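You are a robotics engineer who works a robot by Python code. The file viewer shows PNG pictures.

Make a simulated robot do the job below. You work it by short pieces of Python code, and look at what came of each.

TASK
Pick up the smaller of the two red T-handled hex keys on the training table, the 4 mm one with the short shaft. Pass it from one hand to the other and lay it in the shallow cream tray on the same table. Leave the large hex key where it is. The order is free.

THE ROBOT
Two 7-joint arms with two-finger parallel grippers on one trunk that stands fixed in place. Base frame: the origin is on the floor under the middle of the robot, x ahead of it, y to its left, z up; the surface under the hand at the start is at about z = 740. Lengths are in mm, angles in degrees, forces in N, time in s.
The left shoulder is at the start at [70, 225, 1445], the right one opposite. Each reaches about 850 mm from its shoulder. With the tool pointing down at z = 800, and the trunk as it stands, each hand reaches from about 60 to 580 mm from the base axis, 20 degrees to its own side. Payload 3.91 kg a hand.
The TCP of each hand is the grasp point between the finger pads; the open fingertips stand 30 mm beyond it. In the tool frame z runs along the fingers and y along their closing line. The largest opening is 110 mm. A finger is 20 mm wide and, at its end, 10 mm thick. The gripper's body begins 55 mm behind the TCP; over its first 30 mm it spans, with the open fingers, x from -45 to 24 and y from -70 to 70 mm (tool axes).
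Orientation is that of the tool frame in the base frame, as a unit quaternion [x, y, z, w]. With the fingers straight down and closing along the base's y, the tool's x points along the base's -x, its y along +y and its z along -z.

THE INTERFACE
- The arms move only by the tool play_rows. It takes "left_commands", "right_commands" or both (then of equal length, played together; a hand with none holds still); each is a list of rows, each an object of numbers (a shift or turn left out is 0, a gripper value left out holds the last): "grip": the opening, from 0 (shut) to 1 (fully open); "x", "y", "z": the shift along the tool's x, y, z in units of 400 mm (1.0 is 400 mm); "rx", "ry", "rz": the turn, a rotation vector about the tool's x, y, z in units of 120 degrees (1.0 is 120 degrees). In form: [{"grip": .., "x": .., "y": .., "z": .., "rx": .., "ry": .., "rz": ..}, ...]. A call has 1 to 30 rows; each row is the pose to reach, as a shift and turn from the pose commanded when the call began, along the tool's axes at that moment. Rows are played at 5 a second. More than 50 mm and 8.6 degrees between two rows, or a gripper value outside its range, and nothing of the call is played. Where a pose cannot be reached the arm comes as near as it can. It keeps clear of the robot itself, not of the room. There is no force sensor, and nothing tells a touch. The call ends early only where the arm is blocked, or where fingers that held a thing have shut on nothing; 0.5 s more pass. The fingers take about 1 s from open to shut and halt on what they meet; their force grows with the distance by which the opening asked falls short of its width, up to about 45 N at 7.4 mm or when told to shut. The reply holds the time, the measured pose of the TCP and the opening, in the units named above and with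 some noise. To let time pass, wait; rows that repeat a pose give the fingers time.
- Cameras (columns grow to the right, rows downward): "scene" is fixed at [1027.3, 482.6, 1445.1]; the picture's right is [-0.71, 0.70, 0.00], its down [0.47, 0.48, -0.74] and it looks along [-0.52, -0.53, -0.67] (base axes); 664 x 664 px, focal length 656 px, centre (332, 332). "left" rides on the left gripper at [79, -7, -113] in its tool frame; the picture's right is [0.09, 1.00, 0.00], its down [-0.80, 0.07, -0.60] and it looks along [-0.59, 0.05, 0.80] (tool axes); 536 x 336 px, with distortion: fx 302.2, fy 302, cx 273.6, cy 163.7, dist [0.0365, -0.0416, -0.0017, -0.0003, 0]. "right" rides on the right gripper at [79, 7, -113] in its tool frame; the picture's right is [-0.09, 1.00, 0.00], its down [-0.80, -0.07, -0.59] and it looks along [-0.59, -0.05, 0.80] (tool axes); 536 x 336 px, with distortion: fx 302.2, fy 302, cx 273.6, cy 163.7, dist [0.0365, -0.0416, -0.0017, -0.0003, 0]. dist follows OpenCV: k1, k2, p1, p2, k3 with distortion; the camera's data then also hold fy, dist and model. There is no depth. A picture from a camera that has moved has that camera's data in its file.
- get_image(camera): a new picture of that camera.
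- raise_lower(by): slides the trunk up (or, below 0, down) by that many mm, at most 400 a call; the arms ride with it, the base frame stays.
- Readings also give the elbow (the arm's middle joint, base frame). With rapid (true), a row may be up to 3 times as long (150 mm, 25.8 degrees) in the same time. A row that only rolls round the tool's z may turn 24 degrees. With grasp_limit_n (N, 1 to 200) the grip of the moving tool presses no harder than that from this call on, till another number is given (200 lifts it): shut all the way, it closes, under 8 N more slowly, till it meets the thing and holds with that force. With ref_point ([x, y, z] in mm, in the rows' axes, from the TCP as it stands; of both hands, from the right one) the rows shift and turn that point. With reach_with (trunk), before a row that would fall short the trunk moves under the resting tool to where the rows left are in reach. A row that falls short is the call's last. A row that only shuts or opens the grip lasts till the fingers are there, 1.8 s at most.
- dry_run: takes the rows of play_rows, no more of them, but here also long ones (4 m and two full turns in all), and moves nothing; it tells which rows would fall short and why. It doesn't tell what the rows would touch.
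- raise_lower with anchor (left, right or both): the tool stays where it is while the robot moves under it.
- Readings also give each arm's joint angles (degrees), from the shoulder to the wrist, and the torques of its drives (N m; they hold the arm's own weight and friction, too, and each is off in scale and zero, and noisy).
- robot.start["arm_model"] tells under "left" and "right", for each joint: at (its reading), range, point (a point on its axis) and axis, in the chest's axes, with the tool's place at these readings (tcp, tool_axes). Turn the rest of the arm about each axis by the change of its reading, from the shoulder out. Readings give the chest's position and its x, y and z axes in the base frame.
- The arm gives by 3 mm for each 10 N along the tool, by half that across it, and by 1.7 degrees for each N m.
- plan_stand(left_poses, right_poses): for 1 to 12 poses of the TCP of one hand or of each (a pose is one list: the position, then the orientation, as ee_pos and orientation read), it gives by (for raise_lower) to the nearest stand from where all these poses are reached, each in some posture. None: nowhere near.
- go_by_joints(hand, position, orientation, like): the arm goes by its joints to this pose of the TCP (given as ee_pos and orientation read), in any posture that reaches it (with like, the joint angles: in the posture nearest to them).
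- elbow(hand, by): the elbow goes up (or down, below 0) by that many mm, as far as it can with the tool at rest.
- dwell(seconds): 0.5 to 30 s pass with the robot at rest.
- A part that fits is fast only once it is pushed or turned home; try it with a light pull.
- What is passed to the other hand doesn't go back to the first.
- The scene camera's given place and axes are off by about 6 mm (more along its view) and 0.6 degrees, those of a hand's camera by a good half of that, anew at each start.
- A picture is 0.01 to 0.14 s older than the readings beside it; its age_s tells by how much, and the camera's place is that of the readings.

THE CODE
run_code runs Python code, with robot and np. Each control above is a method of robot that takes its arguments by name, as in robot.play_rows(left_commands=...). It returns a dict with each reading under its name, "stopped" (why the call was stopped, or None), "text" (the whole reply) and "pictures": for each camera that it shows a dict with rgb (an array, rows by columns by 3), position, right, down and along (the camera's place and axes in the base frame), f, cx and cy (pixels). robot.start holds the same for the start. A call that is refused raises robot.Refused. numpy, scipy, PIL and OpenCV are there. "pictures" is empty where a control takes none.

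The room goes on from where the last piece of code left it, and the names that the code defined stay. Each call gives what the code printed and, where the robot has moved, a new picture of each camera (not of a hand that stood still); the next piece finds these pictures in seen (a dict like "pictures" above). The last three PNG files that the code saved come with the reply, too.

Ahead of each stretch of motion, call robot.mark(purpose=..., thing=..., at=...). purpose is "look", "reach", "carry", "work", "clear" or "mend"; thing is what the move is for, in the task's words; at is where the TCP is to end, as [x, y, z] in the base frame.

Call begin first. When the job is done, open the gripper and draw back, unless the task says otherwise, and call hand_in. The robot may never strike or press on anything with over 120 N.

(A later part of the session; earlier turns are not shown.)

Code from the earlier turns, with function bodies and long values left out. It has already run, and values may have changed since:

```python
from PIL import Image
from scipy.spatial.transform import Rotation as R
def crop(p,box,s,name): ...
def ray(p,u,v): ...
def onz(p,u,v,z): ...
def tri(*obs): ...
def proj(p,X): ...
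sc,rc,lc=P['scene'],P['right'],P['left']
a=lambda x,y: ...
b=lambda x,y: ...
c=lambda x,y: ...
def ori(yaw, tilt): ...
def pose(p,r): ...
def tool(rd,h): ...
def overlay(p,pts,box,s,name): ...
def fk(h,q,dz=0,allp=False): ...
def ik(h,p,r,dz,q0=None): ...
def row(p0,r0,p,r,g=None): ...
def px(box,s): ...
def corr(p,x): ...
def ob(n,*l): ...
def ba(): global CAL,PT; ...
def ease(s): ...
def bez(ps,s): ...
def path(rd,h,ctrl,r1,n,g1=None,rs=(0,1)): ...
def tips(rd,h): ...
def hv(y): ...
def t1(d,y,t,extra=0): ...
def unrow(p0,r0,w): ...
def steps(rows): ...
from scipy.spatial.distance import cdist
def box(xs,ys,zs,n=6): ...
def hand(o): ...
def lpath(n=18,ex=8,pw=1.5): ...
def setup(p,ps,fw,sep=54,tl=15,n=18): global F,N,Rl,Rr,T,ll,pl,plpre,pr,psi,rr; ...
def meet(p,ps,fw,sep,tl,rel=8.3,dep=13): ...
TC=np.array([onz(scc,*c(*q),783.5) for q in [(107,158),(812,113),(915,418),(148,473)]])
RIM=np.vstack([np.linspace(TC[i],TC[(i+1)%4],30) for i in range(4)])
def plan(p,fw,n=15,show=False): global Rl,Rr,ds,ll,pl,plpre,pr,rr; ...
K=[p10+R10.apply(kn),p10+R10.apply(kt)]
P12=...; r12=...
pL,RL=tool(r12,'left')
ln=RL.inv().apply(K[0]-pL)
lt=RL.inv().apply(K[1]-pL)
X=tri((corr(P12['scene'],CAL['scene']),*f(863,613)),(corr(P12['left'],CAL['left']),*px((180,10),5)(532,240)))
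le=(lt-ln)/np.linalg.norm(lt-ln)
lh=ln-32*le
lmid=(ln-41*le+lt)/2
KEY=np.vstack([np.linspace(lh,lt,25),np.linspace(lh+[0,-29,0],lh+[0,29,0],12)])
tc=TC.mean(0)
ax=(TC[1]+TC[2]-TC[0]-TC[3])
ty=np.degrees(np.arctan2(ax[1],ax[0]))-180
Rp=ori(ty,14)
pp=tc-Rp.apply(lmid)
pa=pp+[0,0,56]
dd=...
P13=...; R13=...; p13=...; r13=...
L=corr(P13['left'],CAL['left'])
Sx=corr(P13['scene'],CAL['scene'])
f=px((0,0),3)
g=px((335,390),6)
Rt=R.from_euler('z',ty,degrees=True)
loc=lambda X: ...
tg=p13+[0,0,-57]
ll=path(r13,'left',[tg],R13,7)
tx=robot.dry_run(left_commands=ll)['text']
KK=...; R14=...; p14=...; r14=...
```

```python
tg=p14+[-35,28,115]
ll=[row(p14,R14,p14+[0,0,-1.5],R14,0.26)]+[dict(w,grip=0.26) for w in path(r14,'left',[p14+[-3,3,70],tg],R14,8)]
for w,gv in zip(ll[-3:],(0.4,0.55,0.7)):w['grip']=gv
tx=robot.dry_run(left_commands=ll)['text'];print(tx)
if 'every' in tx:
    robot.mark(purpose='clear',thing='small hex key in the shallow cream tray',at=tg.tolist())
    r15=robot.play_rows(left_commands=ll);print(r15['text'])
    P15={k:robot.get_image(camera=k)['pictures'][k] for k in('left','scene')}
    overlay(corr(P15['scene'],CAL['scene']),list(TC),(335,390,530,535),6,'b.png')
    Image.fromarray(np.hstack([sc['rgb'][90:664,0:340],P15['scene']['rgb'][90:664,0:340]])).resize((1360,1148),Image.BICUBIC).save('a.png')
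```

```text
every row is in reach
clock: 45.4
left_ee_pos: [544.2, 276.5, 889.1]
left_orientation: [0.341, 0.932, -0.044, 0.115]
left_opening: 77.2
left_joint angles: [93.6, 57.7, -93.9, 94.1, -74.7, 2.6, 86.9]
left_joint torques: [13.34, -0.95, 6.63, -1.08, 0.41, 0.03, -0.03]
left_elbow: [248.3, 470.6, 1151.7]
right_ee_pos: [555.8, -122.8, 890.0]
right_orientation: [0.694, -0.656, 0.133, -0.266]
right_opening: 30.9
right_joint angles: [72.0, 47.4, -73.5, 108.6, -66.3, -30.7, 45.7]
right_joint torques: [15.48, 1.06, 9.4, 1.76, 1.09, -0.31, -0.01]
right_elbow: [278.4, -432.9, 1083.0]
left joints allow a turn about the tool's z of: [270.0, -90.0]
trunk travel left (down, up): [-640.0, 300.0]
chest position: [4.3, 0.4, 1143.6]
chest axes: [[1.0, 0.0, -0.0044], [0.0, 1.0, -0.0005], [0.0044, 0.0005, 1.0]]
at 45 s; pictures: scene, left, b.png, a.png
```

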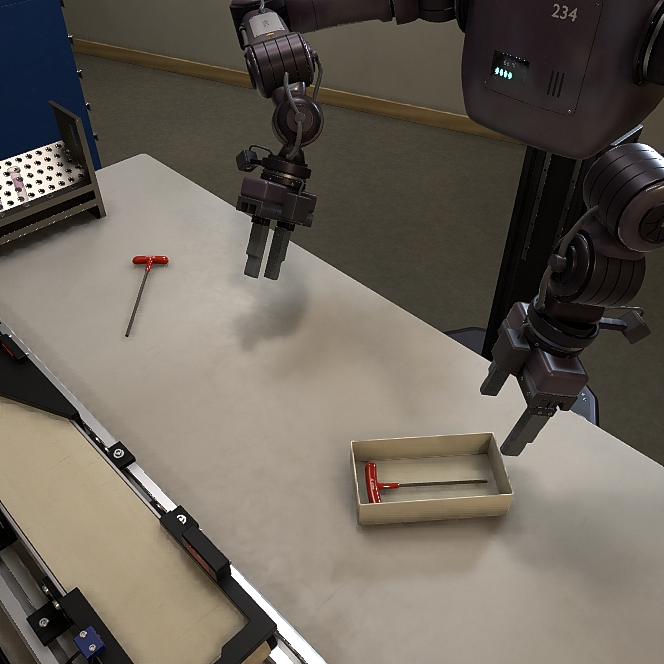

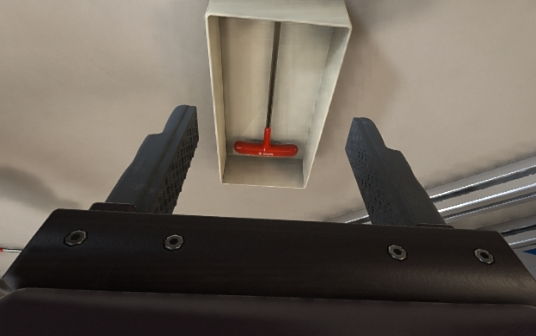

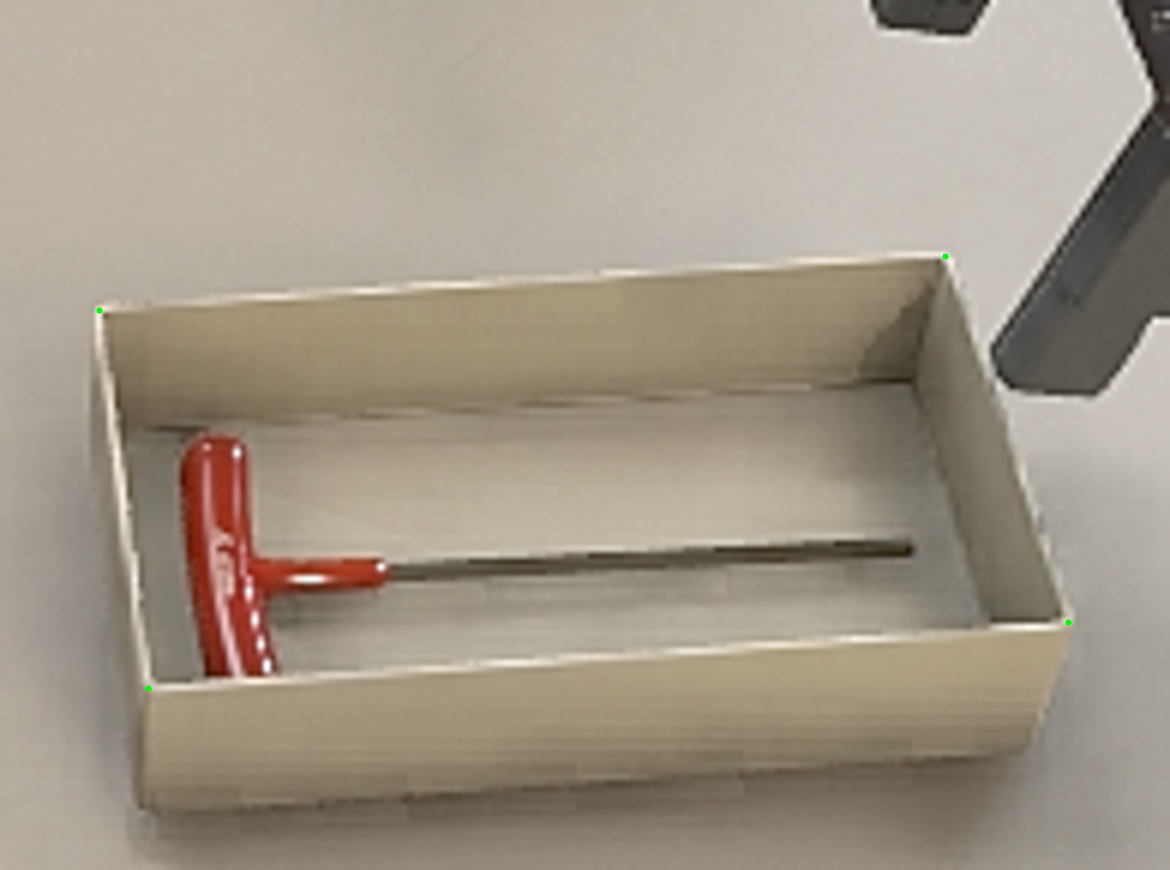

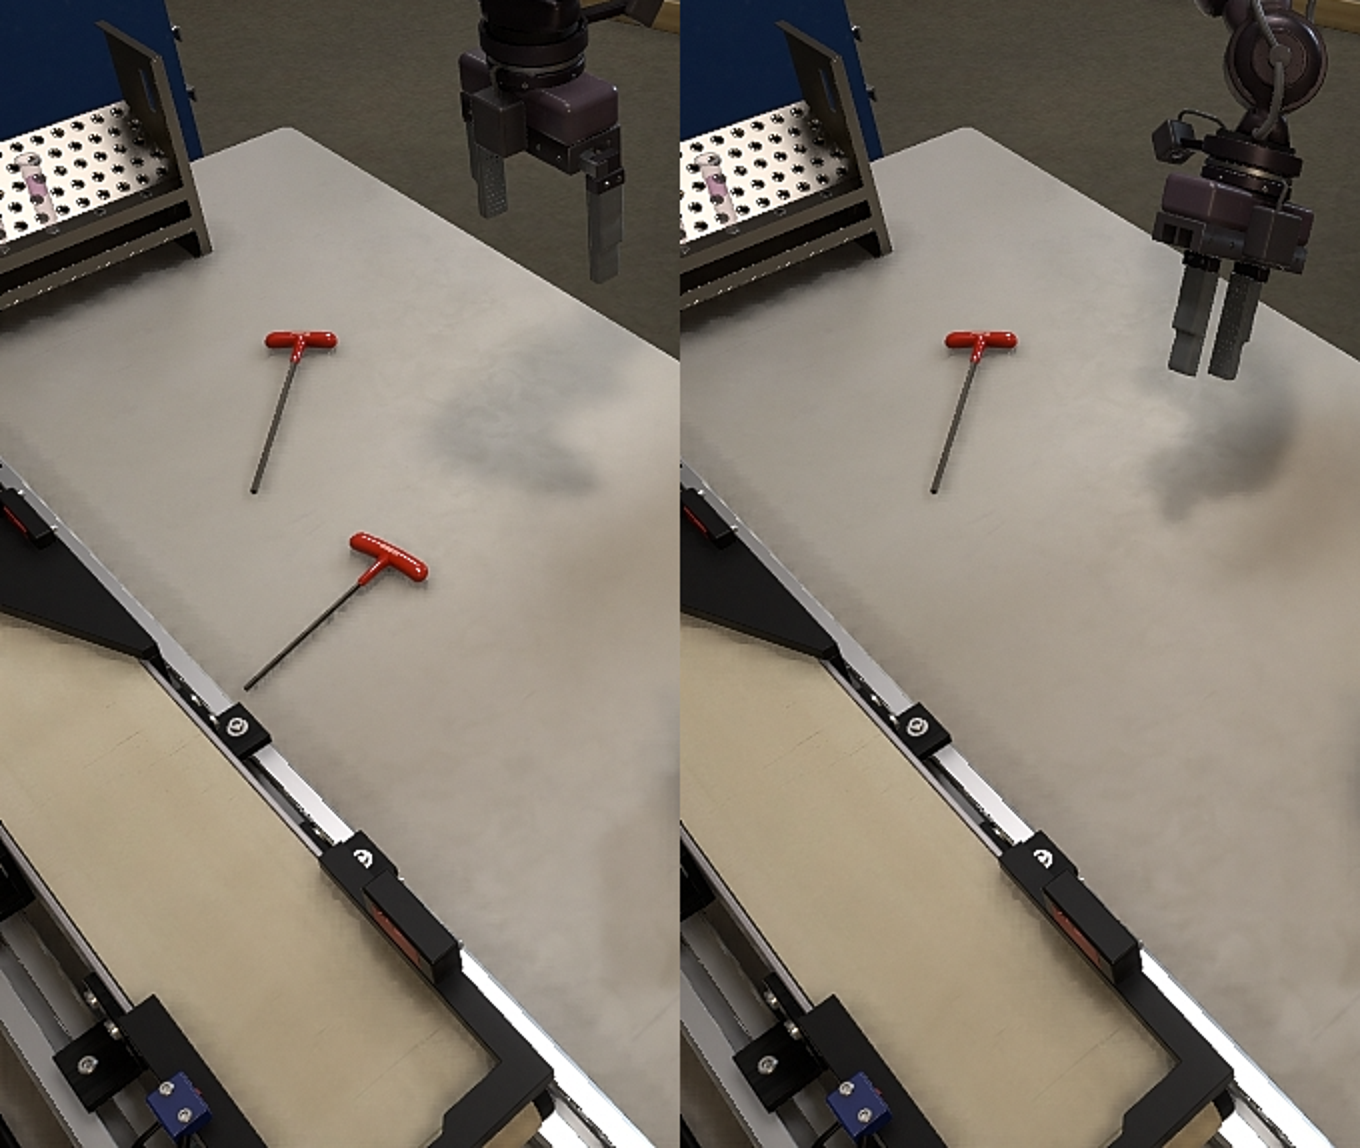

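Request:
hand_in()

```text
Handed in.
```

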